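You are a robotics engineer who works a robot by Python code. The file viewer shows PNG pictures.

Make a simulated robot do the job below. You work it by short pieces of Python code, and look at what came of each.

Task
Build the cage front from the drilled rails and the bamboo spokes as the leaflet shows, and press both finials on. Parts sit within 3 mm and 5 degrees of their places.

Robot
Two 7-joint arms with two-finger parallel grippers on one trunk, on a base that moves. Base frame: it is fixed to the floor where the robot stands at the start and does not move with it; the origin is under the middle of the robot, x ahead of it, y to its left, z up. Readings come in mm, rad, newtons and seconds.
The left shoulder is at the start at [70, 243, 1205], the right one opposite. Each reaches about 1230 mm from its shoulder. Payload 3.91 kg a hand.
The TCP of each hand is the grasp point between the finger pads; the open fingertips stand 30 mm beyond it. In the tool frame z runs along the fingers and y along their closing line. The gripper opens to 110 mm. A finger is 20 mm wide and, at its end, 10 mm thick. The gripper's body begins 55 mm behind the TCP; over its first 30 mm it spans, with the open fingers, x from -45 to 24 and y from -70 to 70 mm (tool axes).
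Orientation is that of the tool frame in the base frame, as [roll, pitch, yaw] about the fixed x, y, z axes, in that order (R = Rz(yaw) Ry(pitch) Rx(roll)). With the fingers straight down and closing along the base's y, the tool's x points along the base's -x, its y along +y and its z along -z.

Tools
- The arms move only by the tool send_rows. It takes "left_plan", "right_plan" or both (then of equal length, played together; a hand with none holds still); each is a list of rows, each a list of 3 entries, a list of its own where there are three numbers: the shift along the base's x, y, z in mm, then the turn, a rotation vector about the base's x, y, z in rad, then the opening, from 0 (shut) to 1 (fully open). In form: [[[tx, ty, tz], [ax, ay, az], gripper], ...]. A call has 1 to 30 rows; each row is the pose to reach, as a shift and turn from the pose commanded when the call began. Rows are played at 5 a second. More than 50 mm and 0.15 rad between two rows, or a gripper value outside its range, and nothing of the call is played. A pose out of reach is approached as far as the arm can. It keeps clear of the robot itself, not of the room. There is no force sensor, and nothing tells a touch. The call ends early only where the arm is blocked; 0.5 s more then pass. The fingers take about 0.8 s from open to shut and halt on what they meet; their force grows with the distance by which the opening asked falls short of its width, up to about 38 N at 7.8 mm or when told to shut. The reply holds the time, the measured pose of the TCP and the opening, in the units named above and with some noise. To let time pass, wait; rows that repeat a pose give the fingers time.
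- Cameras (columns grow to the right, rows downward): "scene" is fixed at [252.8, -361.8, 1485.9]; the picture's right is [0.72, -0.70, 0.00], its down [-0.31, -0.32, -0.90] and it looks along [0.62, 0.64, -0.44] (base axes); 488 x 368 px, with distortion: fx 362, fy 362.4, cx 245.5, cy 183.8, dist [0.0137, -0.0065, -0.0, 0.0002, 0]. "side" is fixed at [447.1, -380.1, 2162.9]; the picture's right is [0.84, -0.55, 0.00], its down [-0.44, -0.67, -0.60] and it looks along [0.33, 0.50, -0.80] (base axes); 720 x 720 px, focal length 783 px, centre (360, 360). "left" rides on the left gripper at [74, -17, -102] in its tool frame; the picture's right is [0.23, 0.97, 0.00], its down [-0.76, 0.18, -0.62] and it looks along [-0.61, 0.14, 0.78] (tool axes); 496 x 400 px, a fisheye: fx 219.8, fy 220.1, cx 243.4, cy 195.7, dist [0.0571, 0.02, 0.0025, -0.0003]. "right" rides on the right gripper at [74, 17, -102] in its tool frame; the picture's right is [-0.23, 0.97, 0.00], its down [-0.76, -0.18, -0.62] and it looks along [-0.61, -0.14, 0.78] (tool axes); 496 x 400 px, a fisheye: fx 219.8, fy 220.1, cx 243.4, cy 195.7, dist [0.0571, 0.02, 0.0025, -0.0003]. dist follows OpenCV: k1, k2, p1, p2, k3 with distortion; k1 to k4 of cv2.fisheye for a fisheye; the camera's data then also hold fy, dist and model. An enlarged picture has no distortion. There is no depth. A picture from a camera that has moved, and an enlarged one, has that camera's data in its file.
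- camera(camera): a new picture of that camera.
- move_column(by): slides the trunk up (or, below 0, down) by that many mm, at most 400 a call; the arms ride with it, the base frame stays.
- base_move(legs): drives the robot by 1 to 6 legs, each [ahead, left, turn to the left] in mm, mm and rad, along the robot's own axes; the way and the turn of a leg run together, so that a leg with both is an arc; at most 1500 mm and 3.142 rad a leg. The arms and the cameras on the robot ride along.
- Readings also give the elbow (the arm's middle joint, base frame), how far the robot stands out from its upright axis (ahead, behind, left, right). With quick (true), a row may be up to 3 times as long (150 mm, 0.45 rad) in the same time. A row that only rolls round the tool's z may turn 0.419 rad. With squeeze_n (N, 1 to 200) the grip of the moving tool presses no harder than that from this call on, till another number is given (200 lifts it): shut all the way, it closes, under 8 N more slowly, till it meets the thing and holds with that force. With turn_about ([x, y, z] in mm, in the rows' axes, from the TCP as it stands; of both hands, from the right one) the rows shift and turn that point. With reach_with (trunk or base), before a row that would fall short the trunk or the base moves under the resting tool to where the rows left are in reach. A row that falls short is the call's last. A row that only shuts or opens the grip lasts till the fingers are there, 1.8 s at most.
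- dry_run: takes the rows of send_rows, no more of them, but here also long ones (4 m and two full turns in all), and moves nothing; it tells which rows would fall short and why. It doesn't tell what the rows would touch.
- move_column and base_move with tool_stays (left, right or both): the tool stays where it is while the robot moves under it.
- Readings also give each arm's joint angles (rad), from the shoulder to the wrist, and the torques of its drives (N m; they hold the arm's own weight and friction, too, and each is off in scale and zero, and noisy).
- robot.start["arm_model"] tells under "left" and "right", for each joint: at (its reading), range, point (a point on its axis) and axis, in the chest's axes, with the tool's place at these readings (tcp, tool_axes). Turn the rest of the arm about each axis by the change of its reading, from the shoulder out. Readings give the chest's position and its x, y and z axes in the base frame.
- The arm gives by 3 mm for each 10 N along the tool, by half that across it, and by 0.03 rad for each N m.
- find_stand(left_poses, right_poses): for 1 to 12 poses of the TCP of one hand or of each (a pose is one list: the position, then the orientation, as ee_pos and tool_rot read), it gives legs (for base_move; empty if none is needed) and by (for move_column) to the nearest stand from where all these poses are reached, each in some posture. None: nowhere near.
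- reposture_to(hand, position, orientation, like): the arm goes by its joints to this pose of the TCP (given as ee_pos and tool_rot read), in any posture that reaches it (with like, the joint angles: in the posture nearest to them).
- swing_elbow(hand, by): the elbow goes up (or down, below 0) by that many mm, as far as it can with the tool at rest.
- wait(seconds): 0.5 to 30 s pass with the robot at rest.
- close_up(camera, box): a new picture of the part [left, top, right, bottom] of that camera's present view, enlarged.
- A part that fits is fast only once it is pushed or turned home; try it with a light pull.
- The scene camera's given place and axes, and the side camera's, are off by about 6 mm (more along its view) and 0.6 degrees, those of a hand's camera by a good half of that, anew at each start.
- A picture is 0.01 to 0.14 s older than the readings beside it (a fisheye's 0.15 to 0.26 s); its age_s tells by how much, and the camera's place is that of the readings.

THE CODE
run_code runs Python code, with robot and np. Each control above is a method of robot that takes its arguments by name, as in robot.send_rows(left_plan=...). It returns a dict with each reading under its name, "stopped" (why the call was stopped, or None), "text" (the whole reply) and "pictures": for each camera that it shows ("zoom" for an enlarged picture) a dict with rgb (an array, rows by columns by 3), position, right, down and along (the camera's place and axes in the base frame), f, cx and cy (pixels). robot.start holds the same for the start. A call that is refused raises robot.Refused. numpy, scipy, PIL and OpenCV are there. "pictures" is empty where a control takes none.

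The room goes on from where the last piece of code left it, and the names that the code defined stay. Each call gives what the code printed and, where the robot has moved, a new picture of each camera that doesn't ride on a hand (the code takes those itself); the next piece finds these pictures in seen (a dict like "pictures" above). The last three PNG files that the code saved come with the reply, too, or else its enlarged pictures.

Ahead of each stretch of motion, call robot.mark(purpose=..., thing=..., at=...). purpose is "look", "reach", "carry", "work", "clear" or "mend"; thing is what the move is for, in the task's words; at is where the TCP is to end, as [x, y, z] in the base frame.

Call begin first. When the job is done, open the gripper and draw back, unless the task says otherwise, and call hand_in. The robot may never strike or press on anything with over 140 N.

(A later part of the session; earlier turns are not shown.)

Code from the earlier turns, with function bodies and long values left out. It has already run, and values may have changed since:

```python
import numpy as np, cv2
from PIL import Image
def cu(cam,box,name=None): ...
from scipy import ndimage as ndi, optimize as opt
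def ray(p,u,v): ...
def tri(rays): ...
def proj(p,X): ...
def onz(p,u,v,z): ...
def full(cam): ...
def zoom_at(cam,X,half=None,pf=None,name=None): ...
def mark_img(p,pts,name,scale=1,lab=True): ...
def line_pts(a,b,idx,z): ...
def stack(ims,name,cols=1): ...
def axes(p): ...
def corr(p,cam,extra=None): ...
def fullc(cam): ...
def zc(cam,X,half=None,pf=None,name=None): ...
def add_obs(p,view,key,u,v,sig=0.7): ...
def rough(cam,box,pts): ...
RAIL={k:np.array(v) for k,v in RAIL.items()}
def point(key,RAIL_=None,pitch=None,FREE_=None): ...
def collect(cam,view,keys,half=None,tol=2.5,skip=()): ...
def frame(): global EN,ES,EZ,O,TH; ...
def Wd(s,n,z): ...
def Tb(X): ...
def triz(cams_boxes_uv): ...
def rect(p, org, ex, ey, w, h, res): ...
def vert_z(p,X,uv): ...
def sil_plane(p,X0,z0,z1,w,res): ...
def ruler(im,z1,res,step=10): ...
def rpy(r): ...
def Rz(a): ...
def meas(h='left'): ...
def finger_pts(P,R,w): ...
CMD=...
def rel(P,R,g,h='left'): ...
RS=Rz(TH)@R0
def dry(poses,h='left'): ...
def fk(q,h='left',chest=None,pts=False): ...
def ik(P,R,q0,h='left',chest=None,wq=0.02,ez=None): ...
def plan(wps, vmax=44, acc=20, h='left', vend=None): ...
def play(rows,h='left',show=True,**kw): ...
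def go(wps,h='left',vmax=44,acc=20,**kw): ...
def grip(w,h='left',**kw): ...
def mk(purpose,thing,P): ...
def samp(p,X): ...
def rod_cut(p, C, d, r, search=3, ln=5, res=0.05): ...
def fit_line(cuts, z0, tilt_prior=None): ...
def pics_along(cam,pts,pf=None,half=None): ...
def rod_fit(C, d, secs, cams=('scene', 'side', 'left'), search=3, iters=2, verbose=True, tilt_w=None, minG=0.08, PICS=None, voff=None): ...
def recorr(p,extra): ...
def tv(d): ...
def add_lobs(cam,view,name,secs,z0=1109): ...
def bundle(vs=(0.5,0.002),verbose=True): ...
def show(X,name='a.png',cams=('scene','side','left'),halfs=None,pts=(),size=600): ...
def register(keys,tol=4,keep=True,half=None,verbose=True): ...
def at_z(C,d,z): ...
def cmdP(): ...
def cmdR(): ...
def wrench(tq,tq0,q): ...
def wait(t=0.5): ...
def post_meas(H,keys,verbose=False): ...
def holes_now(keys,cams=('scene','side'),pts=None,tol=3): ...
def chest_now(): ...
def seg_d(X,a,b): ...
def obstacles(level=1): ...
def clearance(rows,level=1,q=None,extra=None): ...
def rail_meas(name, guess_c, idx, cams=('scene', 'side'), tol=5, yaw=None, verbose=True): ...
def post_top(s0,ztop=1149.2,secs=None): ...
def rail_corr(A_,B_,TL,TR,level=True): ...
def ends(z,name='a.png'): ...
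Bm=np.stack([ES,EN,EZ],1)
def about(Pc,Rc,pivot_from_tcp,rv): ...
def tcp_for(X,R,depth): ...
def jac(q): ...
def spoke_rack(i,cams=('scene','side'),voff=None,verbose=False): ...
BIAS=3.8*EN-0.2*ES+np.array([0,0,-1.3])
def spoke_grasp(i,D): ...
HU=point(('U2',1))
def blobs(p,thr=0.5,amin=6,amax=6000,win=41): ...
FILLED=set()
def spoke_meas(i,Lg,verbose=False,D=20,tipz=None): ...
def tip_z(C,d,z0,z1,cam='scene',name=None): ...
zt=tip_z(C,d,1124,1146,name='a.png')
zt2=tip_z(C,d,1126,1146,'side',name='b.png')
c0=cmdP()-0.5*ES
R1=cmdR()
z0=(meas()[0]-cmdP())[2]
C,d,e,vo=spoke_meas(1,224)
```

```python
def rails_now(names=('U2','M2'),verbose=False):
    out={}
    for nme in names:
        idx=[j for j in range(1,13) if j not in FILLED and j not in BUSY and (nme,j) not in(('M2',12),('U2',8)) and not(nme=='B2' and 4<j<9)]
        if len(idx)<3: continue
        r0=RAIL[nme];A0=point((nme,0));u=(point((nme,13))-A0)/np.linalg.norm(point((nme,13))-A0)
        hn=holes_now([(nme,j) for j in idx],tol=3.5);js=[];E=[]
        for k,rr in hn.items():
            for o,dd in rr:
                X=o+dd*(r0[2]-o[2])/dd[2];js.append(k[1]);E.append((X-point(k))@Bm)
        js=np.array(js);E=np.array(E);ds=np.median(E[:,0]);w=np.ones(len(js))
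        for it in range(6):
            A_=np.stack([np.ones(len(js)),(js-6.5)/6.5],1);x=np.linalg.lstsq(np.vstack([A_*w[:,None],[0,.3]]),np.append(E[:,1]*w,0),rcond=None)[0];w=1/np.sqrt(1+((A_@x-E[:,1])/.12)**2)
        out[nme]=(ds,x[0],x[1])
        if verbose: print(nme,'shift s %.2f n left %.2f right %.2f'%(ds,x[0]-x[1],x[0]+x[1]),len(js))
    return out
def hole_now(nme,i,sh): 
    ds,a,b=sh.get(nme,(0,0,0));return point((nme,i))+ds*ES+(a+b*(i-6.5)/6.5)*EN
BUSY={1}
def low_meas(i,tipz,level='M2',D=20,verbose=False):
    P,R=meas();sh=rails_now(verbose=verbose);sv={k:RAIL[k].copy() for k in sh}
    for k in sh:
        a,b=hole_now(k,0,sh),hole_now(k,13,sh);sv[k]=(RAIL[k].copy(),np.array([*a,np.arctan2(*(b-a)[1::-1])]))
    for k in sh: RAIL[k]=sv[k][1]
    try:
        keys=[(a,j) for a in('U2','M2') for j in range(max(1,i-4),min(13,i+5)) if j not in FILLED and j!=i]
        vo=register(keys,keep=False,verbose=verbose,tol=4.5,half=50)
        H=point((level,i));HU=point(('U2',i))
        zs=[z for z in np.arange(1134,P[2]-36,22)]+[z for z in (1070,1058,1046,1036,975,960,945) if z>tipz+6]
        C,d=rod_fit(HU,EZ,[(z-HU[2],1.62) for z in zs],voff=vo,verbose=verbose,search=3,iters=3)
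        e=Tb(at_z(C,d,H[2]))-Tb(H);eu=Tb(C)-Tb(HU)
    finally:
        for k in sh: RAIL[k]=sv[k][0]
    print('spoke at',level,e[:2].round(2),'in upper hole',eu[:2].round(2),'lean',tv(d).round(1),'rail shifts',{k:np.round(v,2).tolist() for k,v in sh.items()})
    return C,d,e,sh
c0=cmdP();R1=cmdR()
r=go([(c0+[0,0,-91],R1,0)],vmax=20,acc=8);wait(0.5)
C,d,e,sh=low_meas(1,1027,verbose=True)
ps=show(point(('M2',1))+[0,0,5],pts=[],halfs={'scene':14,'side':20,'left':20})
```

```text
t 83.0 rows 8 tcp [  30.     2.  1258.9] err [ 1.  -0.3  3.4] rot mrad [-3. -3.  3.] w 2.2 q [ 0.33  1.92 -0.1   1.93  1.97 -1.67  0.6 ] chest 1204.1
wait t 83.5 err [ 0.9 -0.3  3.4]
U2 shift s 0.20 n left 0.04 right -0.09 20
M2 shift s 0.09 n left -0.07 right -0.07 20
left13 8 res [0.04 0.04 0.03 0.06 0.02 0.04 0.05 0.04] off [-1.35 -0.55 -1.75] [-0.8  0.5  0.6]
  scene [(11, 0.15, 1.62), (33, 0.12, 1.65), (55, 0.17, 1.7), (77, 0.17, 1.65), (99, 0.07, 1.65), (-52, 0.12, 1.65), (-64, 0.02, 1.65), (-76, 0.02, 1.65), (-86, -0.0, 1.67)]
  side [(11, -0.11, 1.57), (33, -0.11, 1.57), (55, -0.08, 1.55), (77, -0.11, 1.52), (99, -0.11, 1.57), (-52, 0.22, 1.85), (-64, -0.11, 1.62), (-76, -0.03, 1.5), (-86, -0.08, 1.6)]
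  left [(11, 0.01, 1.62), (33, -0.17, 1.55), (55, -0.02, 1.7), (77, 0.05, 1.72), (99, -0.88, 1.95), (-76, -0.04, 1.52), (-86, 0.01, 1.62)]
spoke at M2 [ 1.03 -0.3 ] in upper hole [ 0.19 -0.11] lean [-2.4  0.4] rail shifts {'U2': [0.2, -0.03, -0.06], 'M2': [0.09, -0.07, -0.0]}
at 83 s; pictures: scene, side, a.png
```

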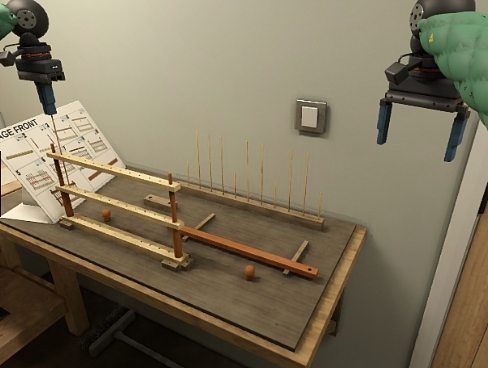

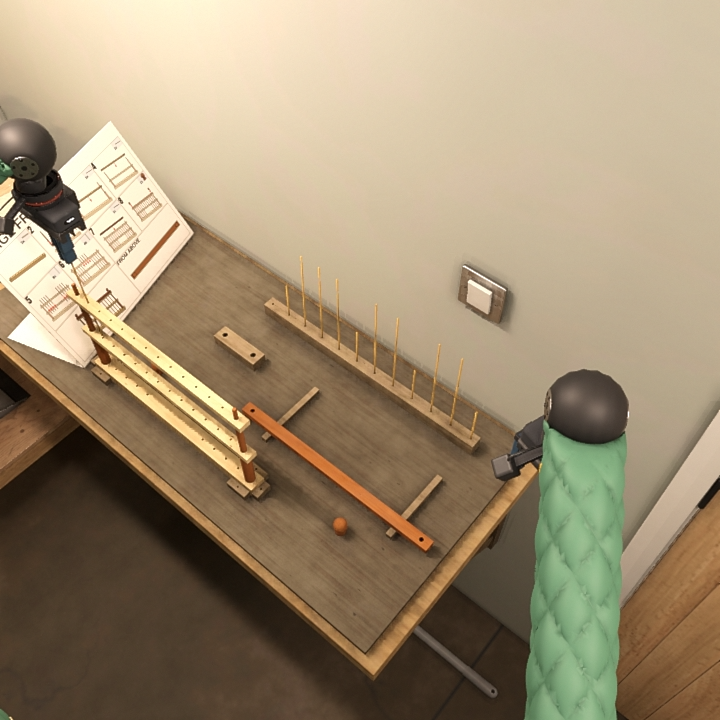

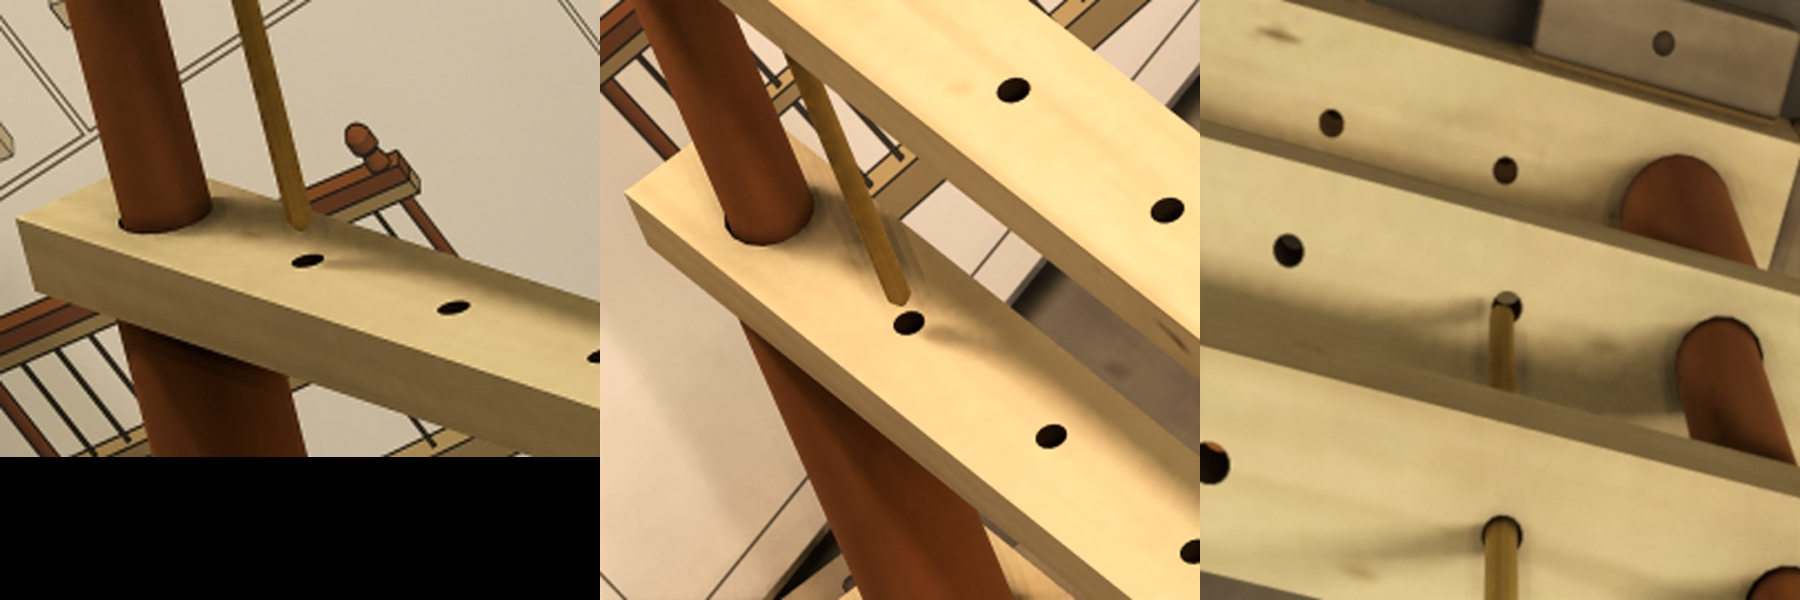

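```python
def aim(e,gain=0.8,zlev=1023.):
    # turn about the upper hole so that the tip moves by -gain*e
    P,R=meas();h=1117.7-zlev;rv=(gain*e[0]/h)*EN-(gain*e[1]/h)*ES
    return about(cmdP(),cmdR(),np.array([0,0,1117.7-P[2]]),rv)
c0,R1=aim(e,0.7);z0=(meas()[0]-cmdP())[2];print((c0-cmdP())@Bm)
r=play([(c0+[0,0,-z],R1,0) for z in (1,2.5,4.5,6.5,9)]);print('lag',(meas()[0]-cmdP())[2]-z0)
ps=show(point(('M2',1))+[0,0,5],pts=[],halfs={'scene':14,'side':20,'left':20})
```

```text
[ 1.071 -0.315 -0.004]
t 84.7 rows 5 tcp [  30.3   -0.2 1248.1] err [ 0.2 -2.2  1.7] rot mrad [-2.  2.  5.] w 2.2 q [ 0.34  1.92 -0.12  1.95  1.95 -1.66  0.61] chest 1204.1
lag -1.7955903208337531
at 85 s; pictures: scene, side, a.png
```

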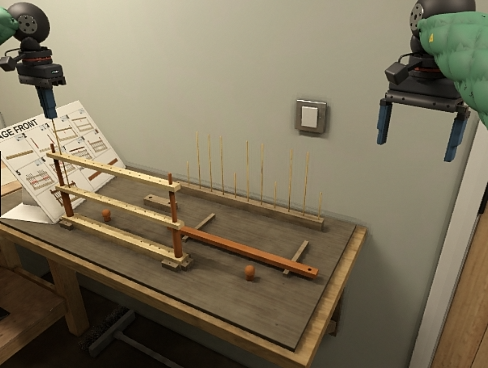

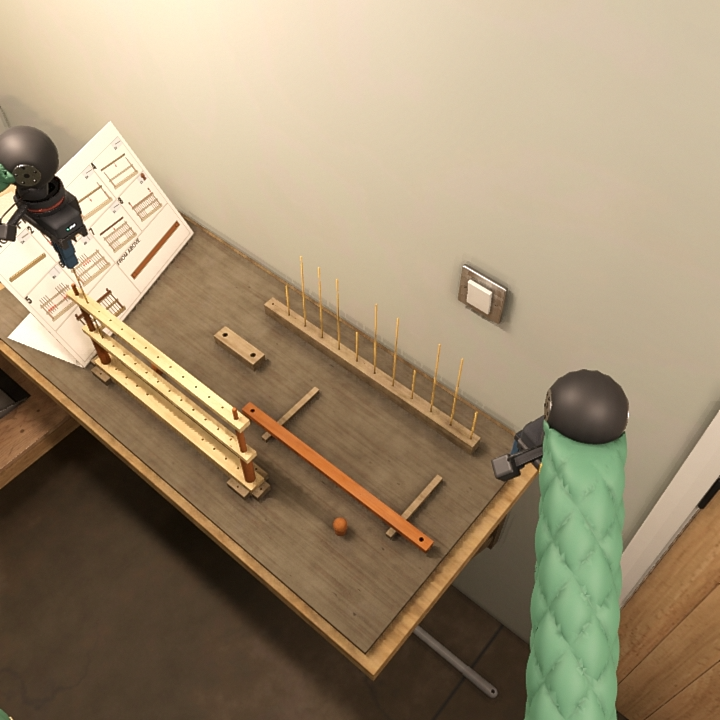

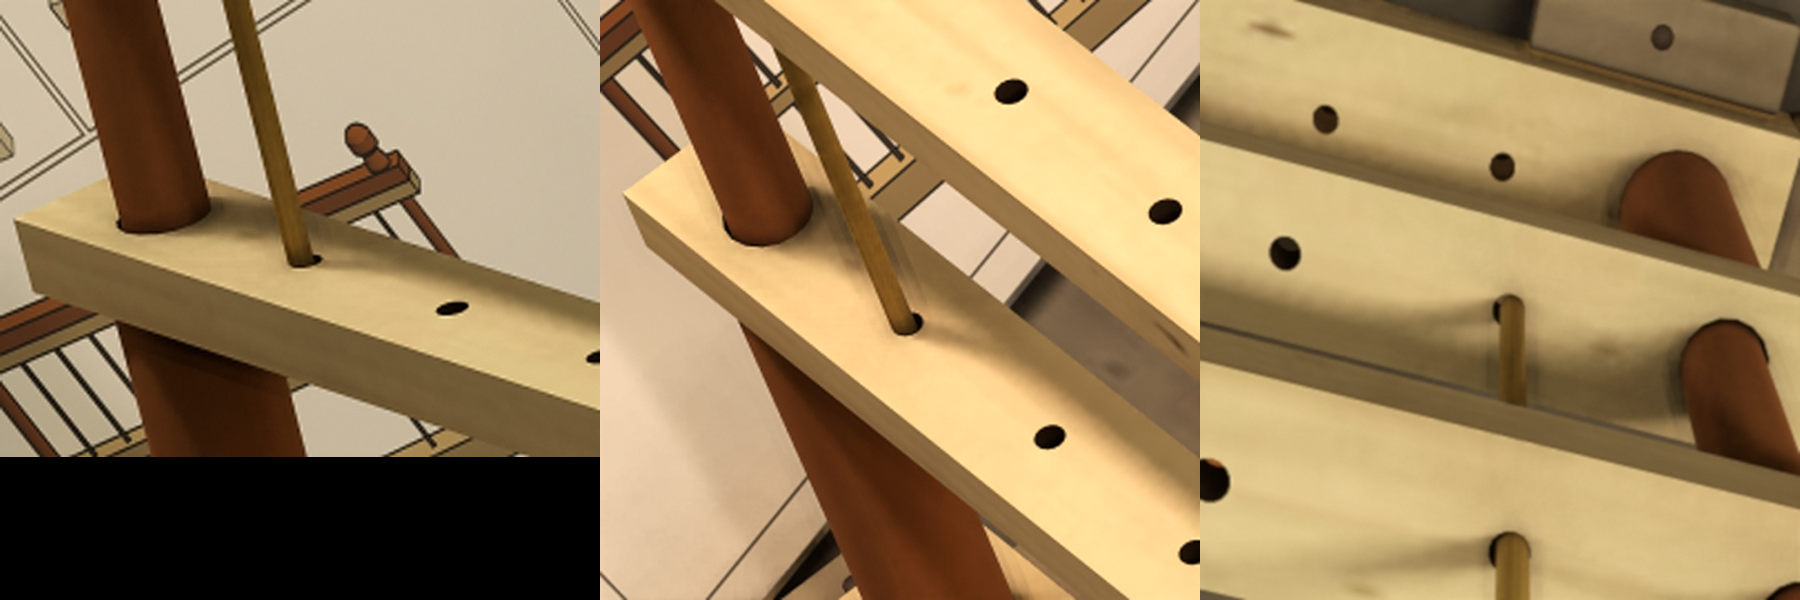

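```python
c0,R1=about(cmdP(),cmdR(),np.array([0,0,1117.7-meas()[0][2]]),-0.005*EN)
c1=c0.copy();c1[2]=1149.5;c1+=-0.2*ES+0.3*EN
r=go([(c1,R1,0)],vmax=20,acc=8)
ims=[]
for X in (point(('U2',1))+[0,0,8],point(('B2',1))+[0,0,4]):
    for cam in ('scene','side'):
        p=zc(cam,X,{'scene':14,'side':20}[cam]);ims.append(mark_img(p,[],None,500/p['rgb'].shape[1],False))
stack(ims,'a.png',2)
```

```text
t 86.6 rows 8 tcp [  28.5   -0.3 1149.7] err [-0.8 -2.5  0.2] rot mrad [-1. -5. -2.] w 2.2 q [ 0.4   1.88 -0.33  2.01  1.86 -1.52  0.62] chest 1204.1
at 87 s; pictures: scene, side, a.png
```

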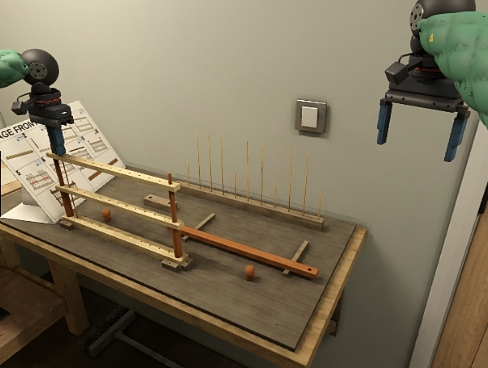

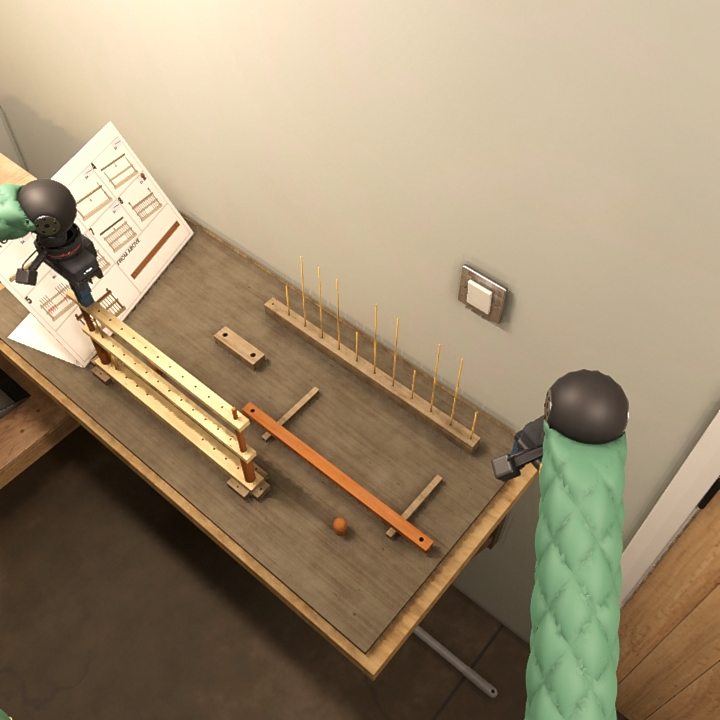

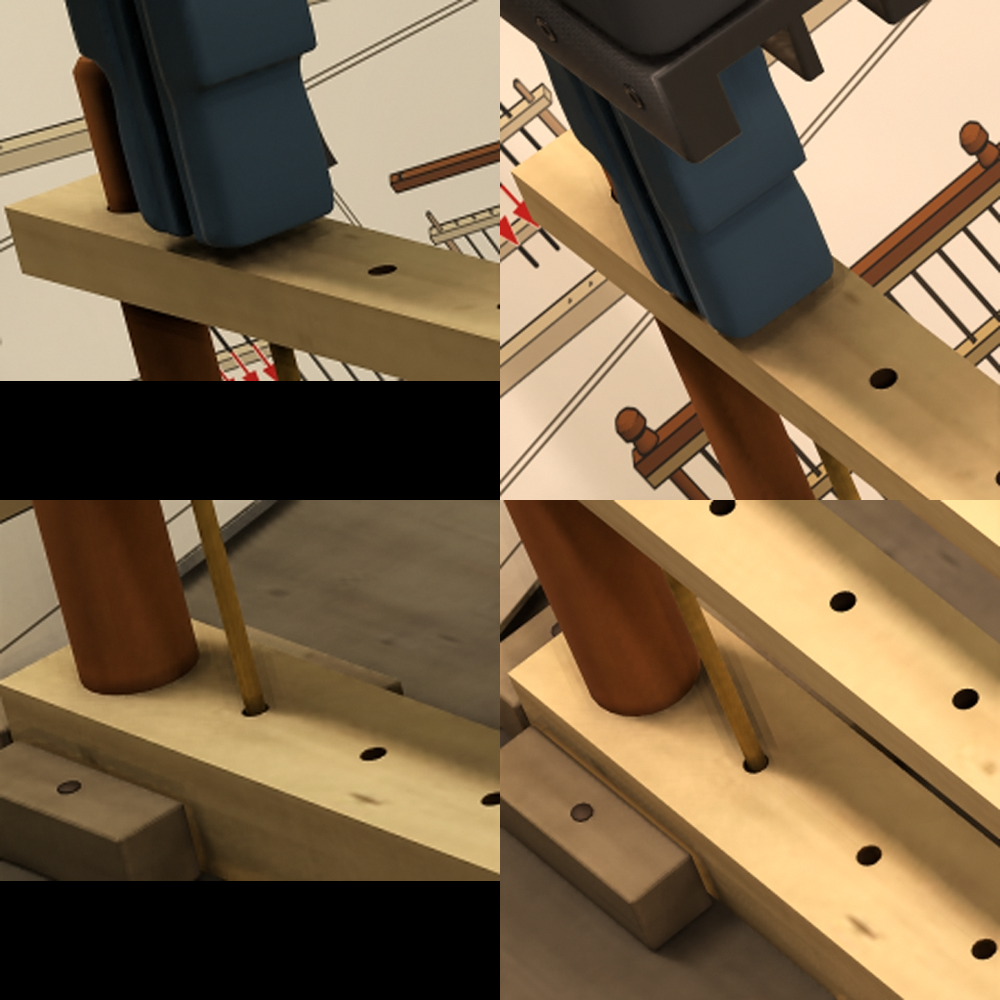

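```python
def to_rack(i,D,check=True):
    G,Rg,up=spoke_grasp(i,D);c0=cmdP();R1=cmdR()
    rows=[(c0,R1,12/110),(c0+[0,0,0.5],R1,12/110)]
    sv=CMD['left'];CMD['left']=list(rows[-1])
    hi=G+BIAS+up*55;hi[2]=max(hi[2],0)
    rows2=plan([(c0+[0,0,48],R1,12/110,22),(hi,Rg,24/110,30),(G+BIAS,Rg,24/110,0,14)])
    CMD['left']=sv
    o=clearance(rows2[2:],2)
    t=robot.dry_run(left_plan=[rel(*x) for x in rows2[-30:]])['text']
    assert 'every row' in t and o[:,:3].min()>20,t
    mk('clear','long spoke',c0+[0,0,48]);play(rows,show=False)
    mk('reach','long spoke',G);play(rows2)
    P,R=meas();print('finger centre - aim',((P+R@[1,0,0]-G)@Bm).round(1));return G,Rg,up
def look_cage(i,name='a.png'):
    ims=[]
    for X in (point(('U2',i))+[0,0,4],point(('B2' if i<5 or i>8 else 'M2',i))+[0,0,4]):
        for cam in ('scene','side'):
            p=zc(cam,X,{'scene':14,'side':20}[cam]);ims.append(mark_img(p,[],None,500/p['rgb'].shape[1],False))
    stack(ims,name,2)
BIAS=3.2*EN-1.0*ES+np.array([0,0,-1.5])
G,Rg,up=to_rack(2,17);FILLED.add(1);BUSY=set()
look_cage(1);P,R=meas()
ps=show(P+R@[0,0,20],'b.png',cams=('scene','left'),halfs={'left':40,'scene':14},size=400)
```

```text
min clearance forearm/body/camera/fingers [192. 101. 134.  48.] ik err 0.0 q end [-0.89  2.47  0.49  1.22  2.31 -1.3   0.43]
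t 91.5 rows 16 tcp [ 239.7  326.2 1132.7] err [-1.4 -2.6  1.6] rot mrad [-0.  5. -5.] w 24.3 q [-0.89  2.42  0.56  1.24  2.24 -1.32  0.46] chest 1204.2
finger centre - aim [-2.4 -0.4  0.1]
at 92 s; pictures: scene, side, a.png, b.png
```

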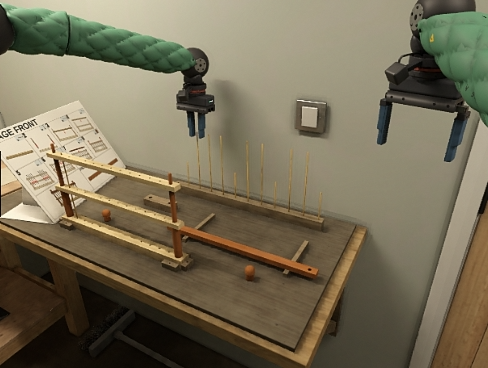

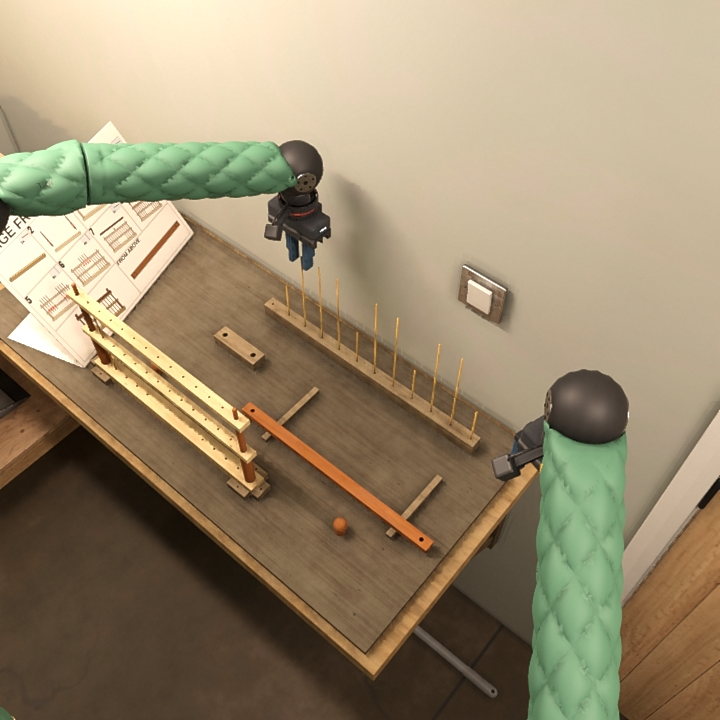

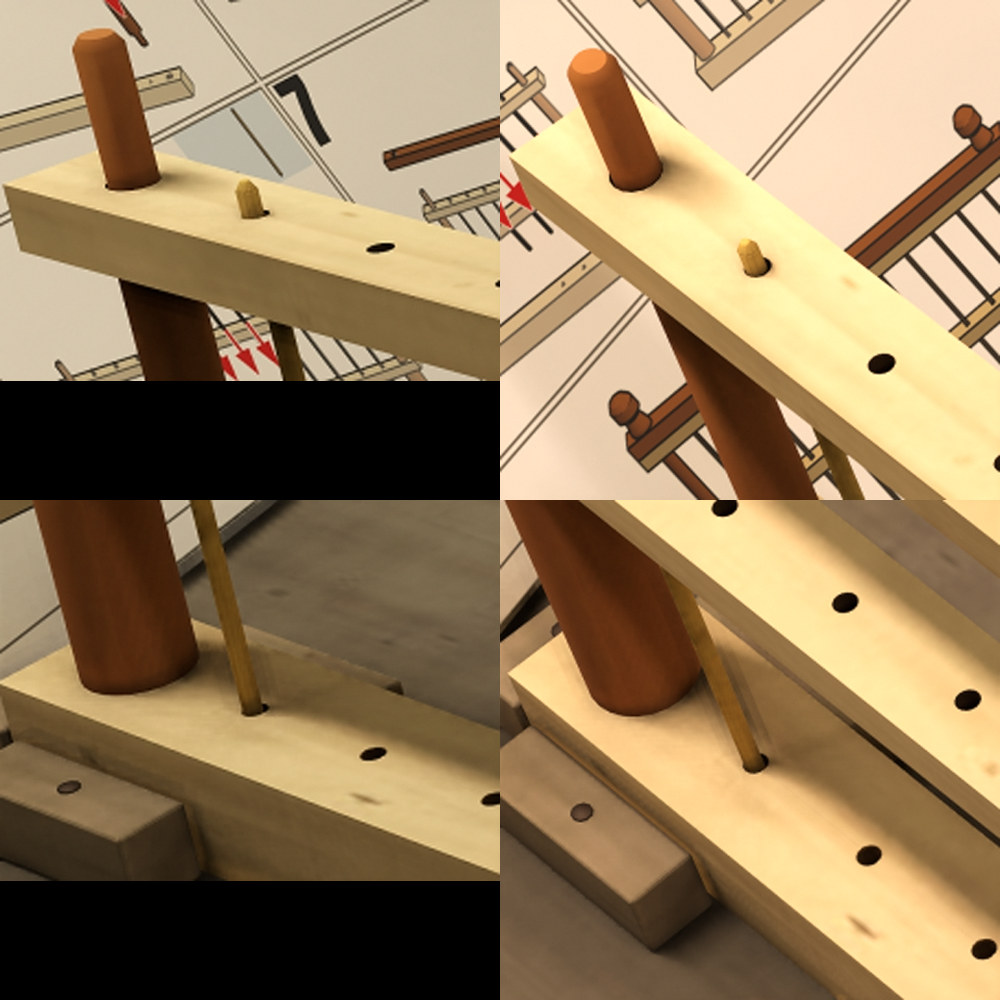

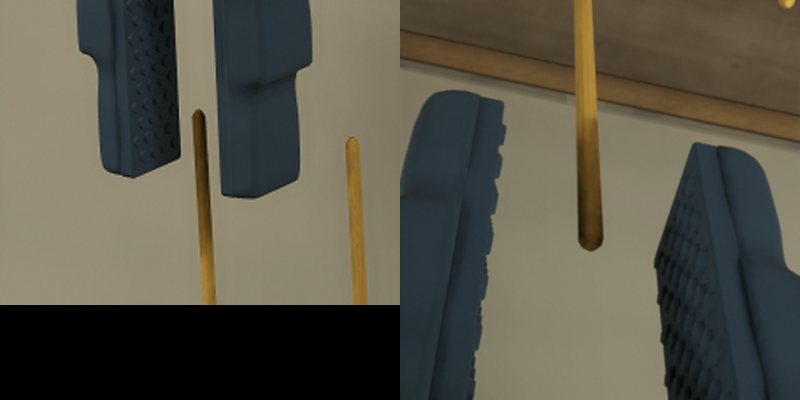

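```python
ST={'tipoff':None,'bias':np.array([-2.4,2.1])};HIST=[]
def update_rails(verbose=False):
    sh=rails_now(verbose=verbose)
    for k in sh:
        a,b=hole_now(k,0,sh),hole_now(k,13,sh);RAIL[k]=np.array([*a,np.arctan2(*(b-a)[1::-1])])
    print({k:(Tb(point((k,0)))[:2].round(2).tolist(),Tb(point((k,13)))[:2].round(2).tolist()) for k in sh})
def fetch(i,Rg,up,D,L=222,Rh=None):
    Rh=RS if Rh is None else Rh
    r=grip(0,squeeze_n=14);assert 0.8<r['left_width']<4.5,r['left_width']
    ST['tipoff']=meas()[0][2]-900.7;ST['D']=D;ST['L']=L;BUSY.clear()
    update_rails();BUSY.add(i)
    HU=point(('U2',i));Ph=HU+[0,0,ST['tipoff']+5.5-2]+ST['bias'][0]*ES+ST['bias'][1]*EN
    c0=cmdP();ds=np.clip((c0-Ph)@ES*0.3,-90,90)
    rows=plan([(c0+up*60,Rg,0,25,22),(Ph+120*EN+[0,0,42]+ds*ES,Rh,0,70),(Ph+[0,0,34],Rh,0,16),(Ph,Rh,0,0,9)],vmax=42,acc=14)
    t=robot.dry_run(left_plan=[rel(*x) for x in rows])['text'];assert 'every row' in t,t
    mk('carry','long spoke' if L>150 else 'short spoke',HU+[0,0,27])
    play(rows);wait(0.5)
    return hover_meas(i)
def hover_meas(i):
    HU=point(('U2',i));tz=meas()[0][2]-ST['tipoff']
    C,d,e,vo=spoke_meas(i,ST['L'],D=ST['D'],tipz=tz)
    b=(cmdP()-at_z(C,d,HU[2]))@Bm;HIST.append((i,b[:2].round(2),tv(d).round(1)))
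    print('tip above rail (by readings) %.1f'%(tz-HU[2]),'cmd-spoke',b[:2].round(2));ST.update(C=C,d=d,e=e,h=tz-HU[2]);return e
e=fetch(2,Rg,up,17)
HU=point(('U2',2));print(tip_z(ST['C'],ST['d'],1124,1140))
ps=show(HU+[0,0,5],pts=[HU],halfs={'scene':14,'side':20,'left':20},size=450)
```

```text
t 93.5 rows 1 tcp [ 240.3  326.6 1132.7] err [-0.9 -2.3  1.6] rot mrad [-2. -2.  1.] w 2.0 q [-0.9   2.42  0.56  1.24  2.24 -1.32  0.46] chest 1204.2
{'U2': ([0.93, 0.01], [402.54, -0.45]), 'M2': ([0.3, 0.16], [401.91, 0.17])}
t 97.9 rows 20 tcp [  61.1   -1.2 1360.3] err [ 0.8 -3.3  2. ] rot mrad [-1. -3. -1.] w 2.0 q [ 0.17  1.98  0.2   1.85  2.07 -1.78  0.63] chest 1204.1
wait t 98.4 err [ 0.9 -3.5  2.4]
spoke at hole [0.61 0.84] lean [-0.7 -6. ] at pads [1.9 0.8]
tip above rail (by readings) 5.9 cmd-spoke [-3.01  1.26]
1127.800000000011
at 98 s; pictures: scene, side, a.png
```

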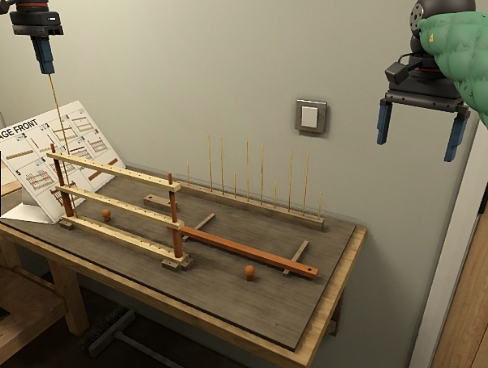

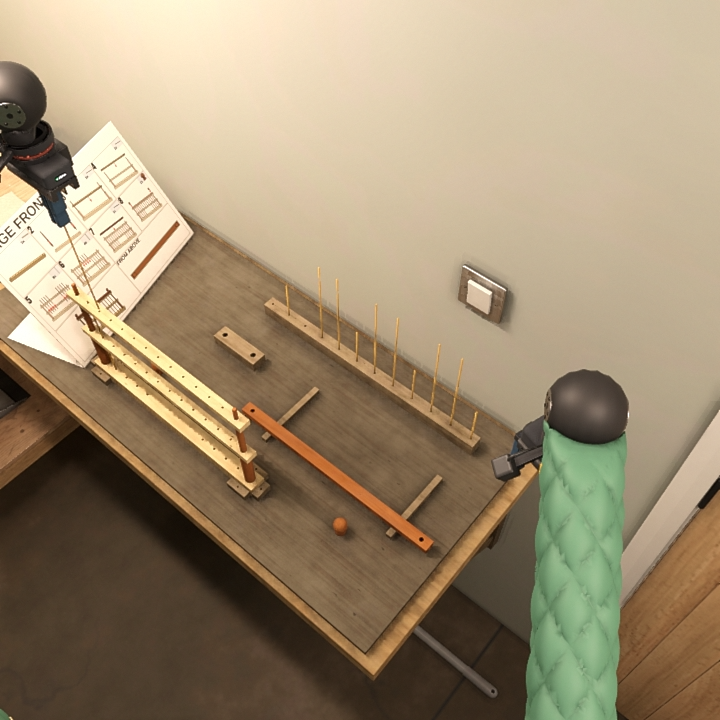

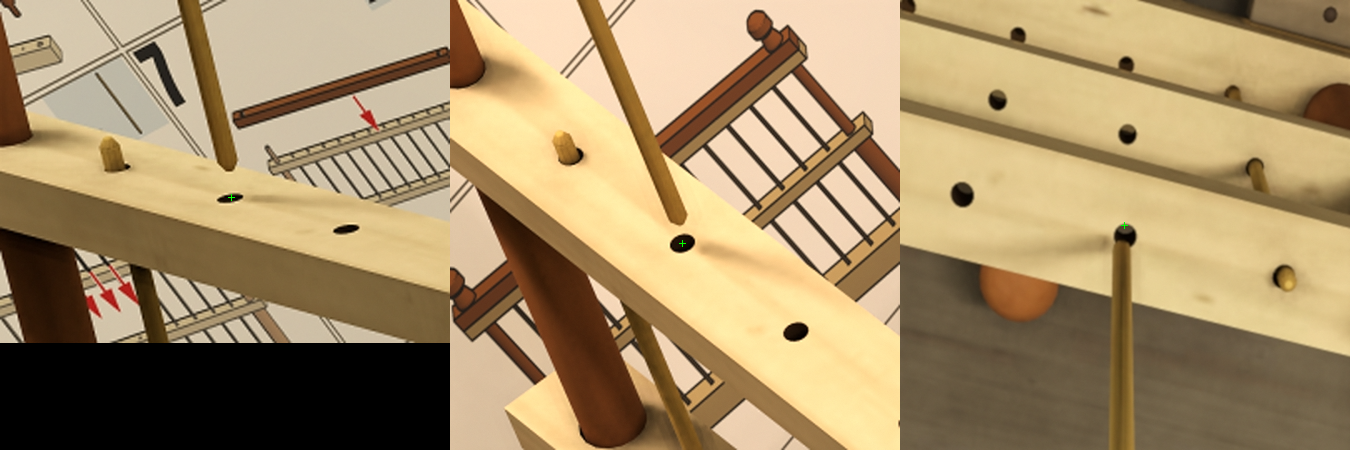

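```python
def nudge(i,gain=0.85):
    e=ST['e'];sh=-gain*(e[0]*ES+e[1]*EN);dz=max(ST['h']-3.3,0.5);c0=cmdP();R1=cmdR()
    play([(c0+sh*f+[0,0,-dz*g],R1,0) for f,g in ((.6,.5),(1,1))]);wait(0.5);return hover_meas(i)
def enter(i,gain=0.7,extra=0):
    e=ST['e'];HU=point(('U2',i));mk('work','long spoke' if ST['L']>150 else 'short spoke',HU+[0,0,27])
    sh=-gain*(e[0]*ES+e[1]*EN);c0=cmdP();R1=cmdR();z0=(meas()[0]-cmdP())[2];tot=ST['h']+4+extra;n=max(int(round(tot/1.9)),3)
    play([(c0+sh*min((k+1)/max(n-3,1),1)+[0,0,-tot*(k+1)/n],R1,0) for k in range(n)])
    lag=(meas()[0]-cmdP())[2]-z0
    C,d,e,vo=spoke_meas(i,ST['L'],D=ST['D'],tipz=1122);ST.update(C=C,d=d,e=e)
    ok=np.hypot(*e[:2])<1.15 and lag<2.6;print('lag %.1f'%lag,'entered' if ok else 'NOT entered');return ok
def want_lean(i):
    u=point(('U2',i))-point(('M2',i));return tv(u)
def thread(i,gain=0.6,past=4.5):
    dl=(want_lean(i)-tv(ST['d']))*gain/1000;rv=dl[0]*EN-dl[1]*ES
    P,R=meas();tz=P[2]-ST['tipoff'];z0=(P-cmdP())[2];c0=cmdP();R0_=cmdR()
    def pose(dz,f):
        p=c0+[0,0,-dz];return about(p,R0_,np.array([0,0,1117.7-(P[2]-dz)]),rv*f)
    d1=tz-(1023+6);d2=tz-(1023-past)
    a=pose(d1,1);b=pose(d2,1)
    rows=plan([(a[0],a[1],0,0.01,22),(b[0],b[1],0,0,2.8)],acc=9)
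    play(rows);lag=(meas()[0]-cmdP())[2]-z0
    C,d,e,sh=low_meas(i,1020,D=ST['D']);ST.update(C=C,d=d,e=e)
    ok=np.hypot(*e[:2])<1.15 and lag<3;print('lag %.1f'%lag,'through' if ok else 'NOT through');return ok
def lower(i,zc_=1150):
    c1=cmdP();c1[2]=zc_;e=ST['e']
    go([(c1,cmdR(),0)],vmax=22,acc=8)
if enter(2) and thread(2):
    lower(2)
    look_cage(2)
else:
    ps=show(point(('U2',2))+[0,0,5],halfs={'scene':14,'side':20,'left':20},size=450);ps=show(point(('M2',2))+[0,0,5],'b.png',halfs={'scene':14,'side':20,'left':20},size=450)
```

```text
t 99.6 rows 5 tcp [  60.9    0.4 1350. ] err [ 1.  -1.1  1.7] rot mrad [-1. -3. -1.] w 2.0 q [ 0.17  1.97  0.19  1.86  2.06 -1.78  0.64] chest 1204.1
spoke at hole [0.3  0.74] lean [ 0.2 -6.3] at pads [ 2.2 -1.1]
lag -0.8 entered
t 102.1 rows 11 tcp [  62.5   -0.6 1250.9] err [ 2.2 -2.4  2.1] rot mrad [-1. -3. -3.] w 2.0 q [ 0.24  1.84  0.04  1.97  1.93 -1.72  0.69] chest 1204.1
spoke at M2 [0.42 0.53] in upper hole [0.15 0.48] lean [ 3.3 -3.5] rail shifts {'U2': [0.12, -0.03, 0.12], 'M2': [0.15, -0.04, 0.01]}
lag 0.4 through
t 104.0 rows 8 tcp [  60.9    1.5 1152.1] err [ 0.5 -0.2  2.1] rot mrad [-7. -1. -2.] w 2.0 q [ 0.34  1.78 -0.18  2.04  1.81 -1.62  0.71] chest 1204.1
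at 104 s; pictures: scene, side, a.png
```

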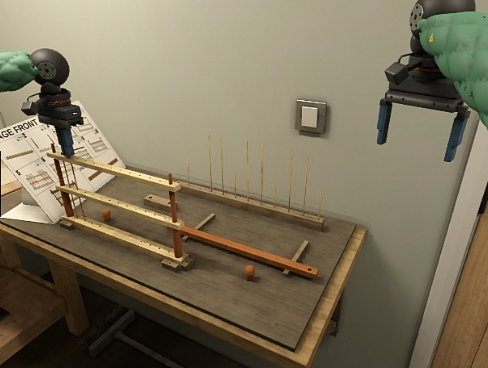

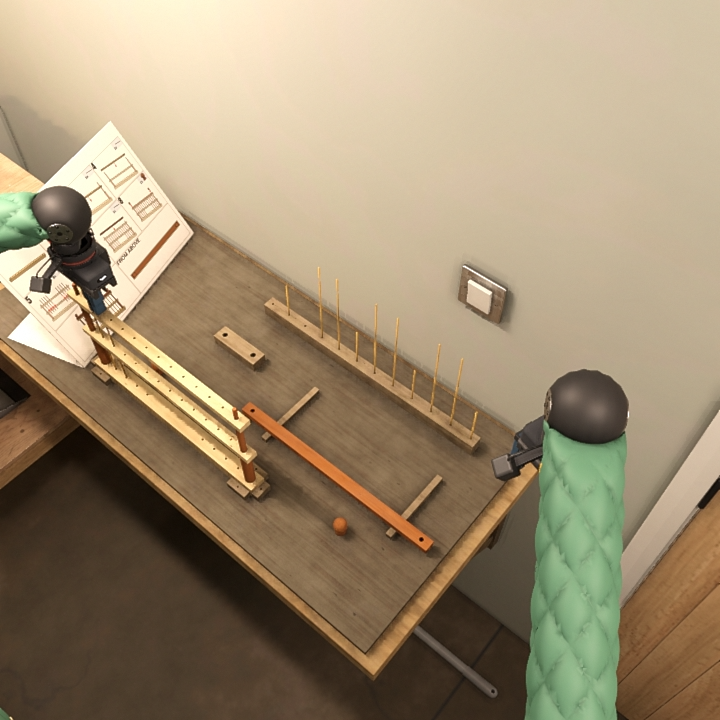

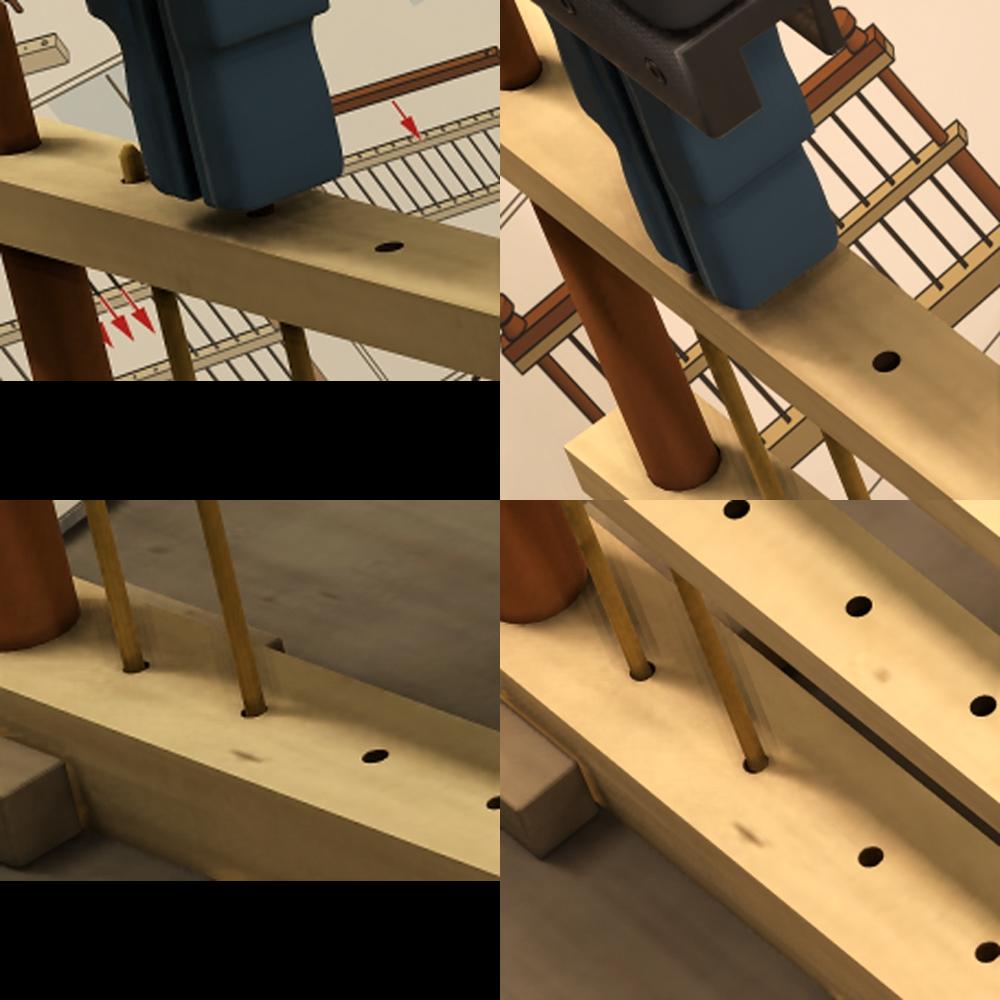

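```python
def top_of(i):
    H=point(('U2',i));p=zc('scene',H+[0,0,5],12)
    return ruler(np.nan_to_num(sil_plane(p,H.copy(),1118,1148,14,0.1)).astype('u1'),1148,.1,5)
def do_long(i,Rg,up,D):
    e=fetch(i,Rg,up,D)
    for k in range(2):
        if np.hypot(*e[:2])>1.45: e=nudge(i,0.8 if k==0 else 0.6)
    if np.hypot(*e[:2])<=1.45 and enter(i) and thread(i):
        lower(i);look_cage(i);return True
    show(point(('U2',i))+[0,0,5],halfs={'scene':14,'side':20,'left':20},size=450);show(point(('M2',i))+[0,0,5],'b.png',halfs={'scene':14,'side':20,'left':20},size=450)
    return False
BIAS=3.3*EN-0.2*ES+np.array([0,0,-1.5]);ST['bias']=np.array([-2.7,1.5])
G,Rg,up=to_rack(3,17);FILLED.add(2)
stack([top_of(j) for j in sorted(FILLED)],'c.png',len(FILLED))
print(do_long(3,Rg,up,17))
```

```text
min clearance forearm/body/camera/fingers [195. 103. 149.  51.] ik err 0.0 q end [-0.92  2.5   0.55  1.21  2.3  -1.31  0.48]
t 109.1 rows 16 tcp [ 288.9  324.8 1133.9] err [ 1.2 -4.5  2.8] rot mrad [ 1. -2. -2.] w 24.3 q [-0.92  2.47  0.6   1.24  2.25 -1.32  0.51] chest 1202.8
finger centre - aim [ 0.9 -2.2  1.3]
t 111.4 rows 1 tcp [ 288.8  325.3 1133.7] err [ 1.  -4.   2.6] rot mrad [ 1. -2. -2.] w 2.4 q [-0.92  2.47  0.6   1.24  2.25 -1.32  0.51] chest 1202.8
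{'U2': ([1.0, -0.14], [402.61, -0.36]), 'M2': ([0.67, 0.51], [402.28, 0.19])}
t 115.7 rows 20 tcp [  92.6   -3.  1361.8] err [ 1.6 -4.3  2.5] rot mrad [ 3. -1. -5.] w 2.4 q [ 0.08  1.97  0.32  1.87  2.07 -1.8   0.7 ] chest 1204.4
wait t 116.2 err [ 1.7 -3.8  2.8]
spoke at hole [-0.25  0.36] lean [ 1.6 -1.5] at pads [1.1 2.3]
tip above rail (by readings) 6.3 cmd-spoke [-2.45  1.14]
t 117.4 rows 5 tcp [  91.8   -2.3 1352.9] err [ 0.7 -3.3  4. ] rot mrad [ 3. -1. -5.] w 2.4 q [ 0.08  1.96  0.3   1.88  2.06 -1.79  0.7 ] chest 1204.4
spoke at hole [-1.09  0.52] lean [ 2.2 -2.5] at pads [1.3 2. ]
lag 1.1 NOT entered
False
at 117 s; pictures: scene, side, c.png, a.png, b.png
```

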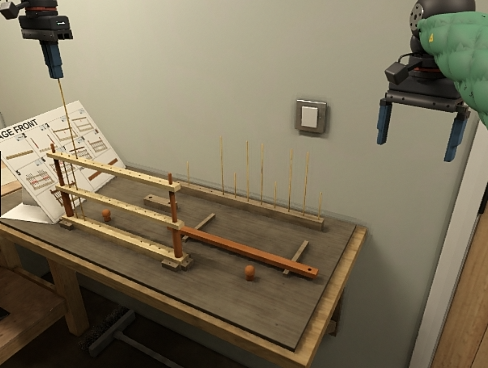

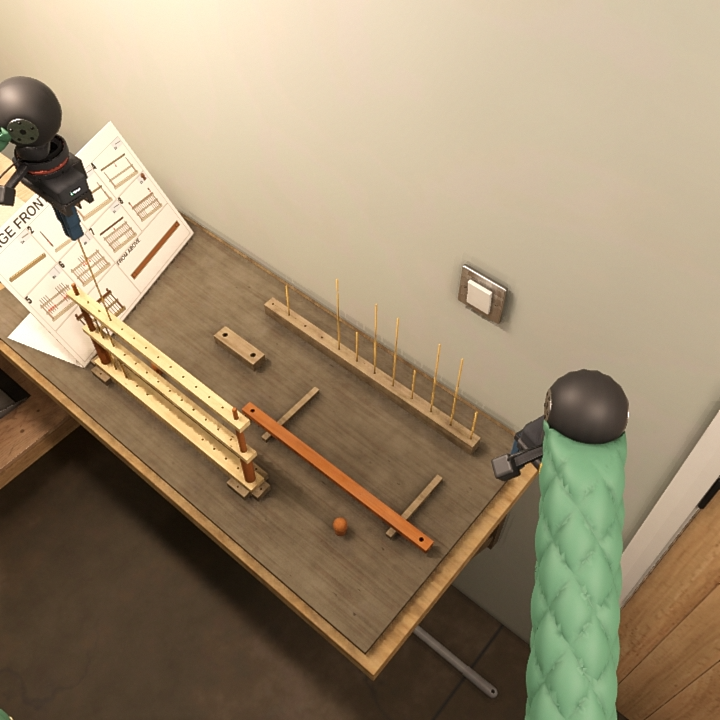

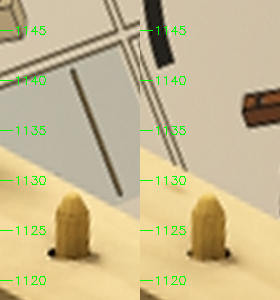

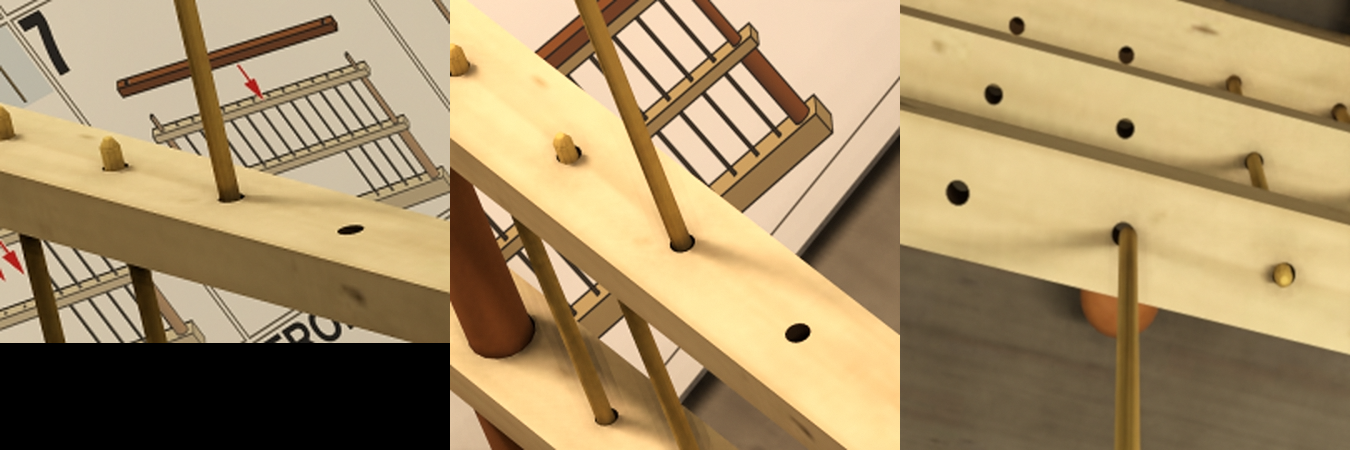

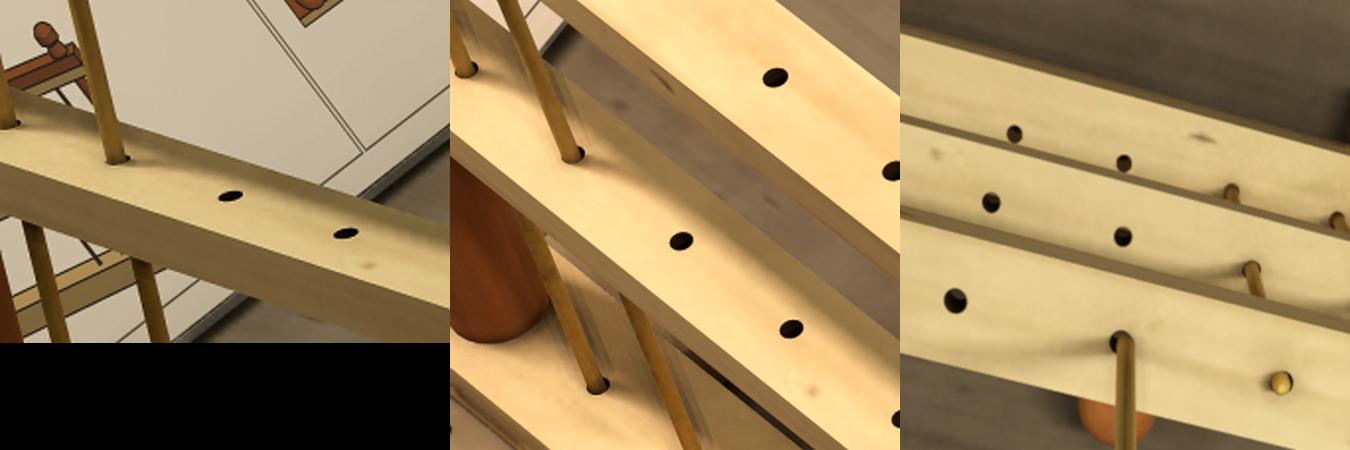

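```python
def enter(i,gain=0.7,extra=0):
    e=ST['e'];HU=point(('U2',i));mk('work','long spoke' if ST['L']>150 else 'short spoke',HU+[0,0,27])
    sh=-gain*(e[0]*ES+e[1]*EN);c0=cmdP();R1=cmdR();z0=(meas()[0]-cmdP())[2];tot=ST['h']+4.5+extra;n=max(int(round(tot/1.9)),3)
    play([(c0+sh*min((k+1)/max(n-3,1),1)+[0,0,-tot*(k+1)/n],R1,0) for k in range(n)])
    lag=(meas()[0]-cmdP())[2]-z0
    C,d,e,vo=spoke_meas(i,ST['L'],D=ST['D'],tipz=1122);ST.update(C=C,d=d,e=e)
    ok=np.hypot(*e[:2])<1.45 and lag<2.6;print('lag %.1f'%lag,'entered' if ok else 'NOT entered');return ok
def thread(i,gain=0.6,past=5,zl=1023):
    dl=(want_lean(i)-tv(ST['d']))*gain/1000;rv=dl[0]*EN-dl[1]*ES;e=ST['e']
    P,R=meas();tz=P[2]-ST['tipoff'];z0=(P-cmdP())[2];c0=cmdP()-0.5*(e[0]*ES+e[1]*EN);R0_=cmdR()
    def pose(dz,f):
        p=c0+[0,0,-dz];return about(p,R0_,np.array([0,0,1117.7-(P[2]-dz)]),rv*f)
    d1=tz-(zl+6);d2=tz-(zl-past)
    a=pose(d1,1);b=pose(d2,1)
    rows=plan([(a[0],a[1],0,0.01,22),(b[0],b[1],0,0,2.8)],acc=9)
    play(rows);lag=(meas()[0]-cmdP())[2]-z0
    C,d,e,sh=low_meas(i,1020,D=ST['D']);ST.update(C=C,d=d,e=e)
    ok=np.hypot(*e[:2])<1.3 and lag<3.2;print('lag %.1f'%lag,'through' if ok else 'NOT through');return ok
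if thread(3): lower(3);look_cage(3)
else: show(point(('M2',3))+[0,0,5],'b.png',halfs={'scene':14,'side':20,'left':20},size=450)
```

```text
t 120.0 rows 11 tcp [  92.3   -2.2 1249.9] err [ 0.5 -2.7  2.9] rot mrad [ 1. -1. -5.] w 2.4 q [ 0.12  1.83  0.19  2.    1.93 -1.73  0.76] chest 1204.4
spoke at M2 [ 0.45 -0.67] in upper hole [ 0.45 -0.42] lean [ 3.6 -2.8] rail shifts {'U2': [-0.02, 0.03, -0.07], 'M2': [-0.04, -0.04, -0.03]}
lag -1.1 through
t 121.9 rows 8 tcp [  94.5   -2.3 1152.2] err [ 2.7 -2.8  2.2] rot mrad [ 1.  1. -5.] w 2.4 q [ 0.18  1.66  0.05  2.07  1.75 -1.73  0.8 ] chest 1204.7
at 122 s; pictures: scene, side, a.png
```

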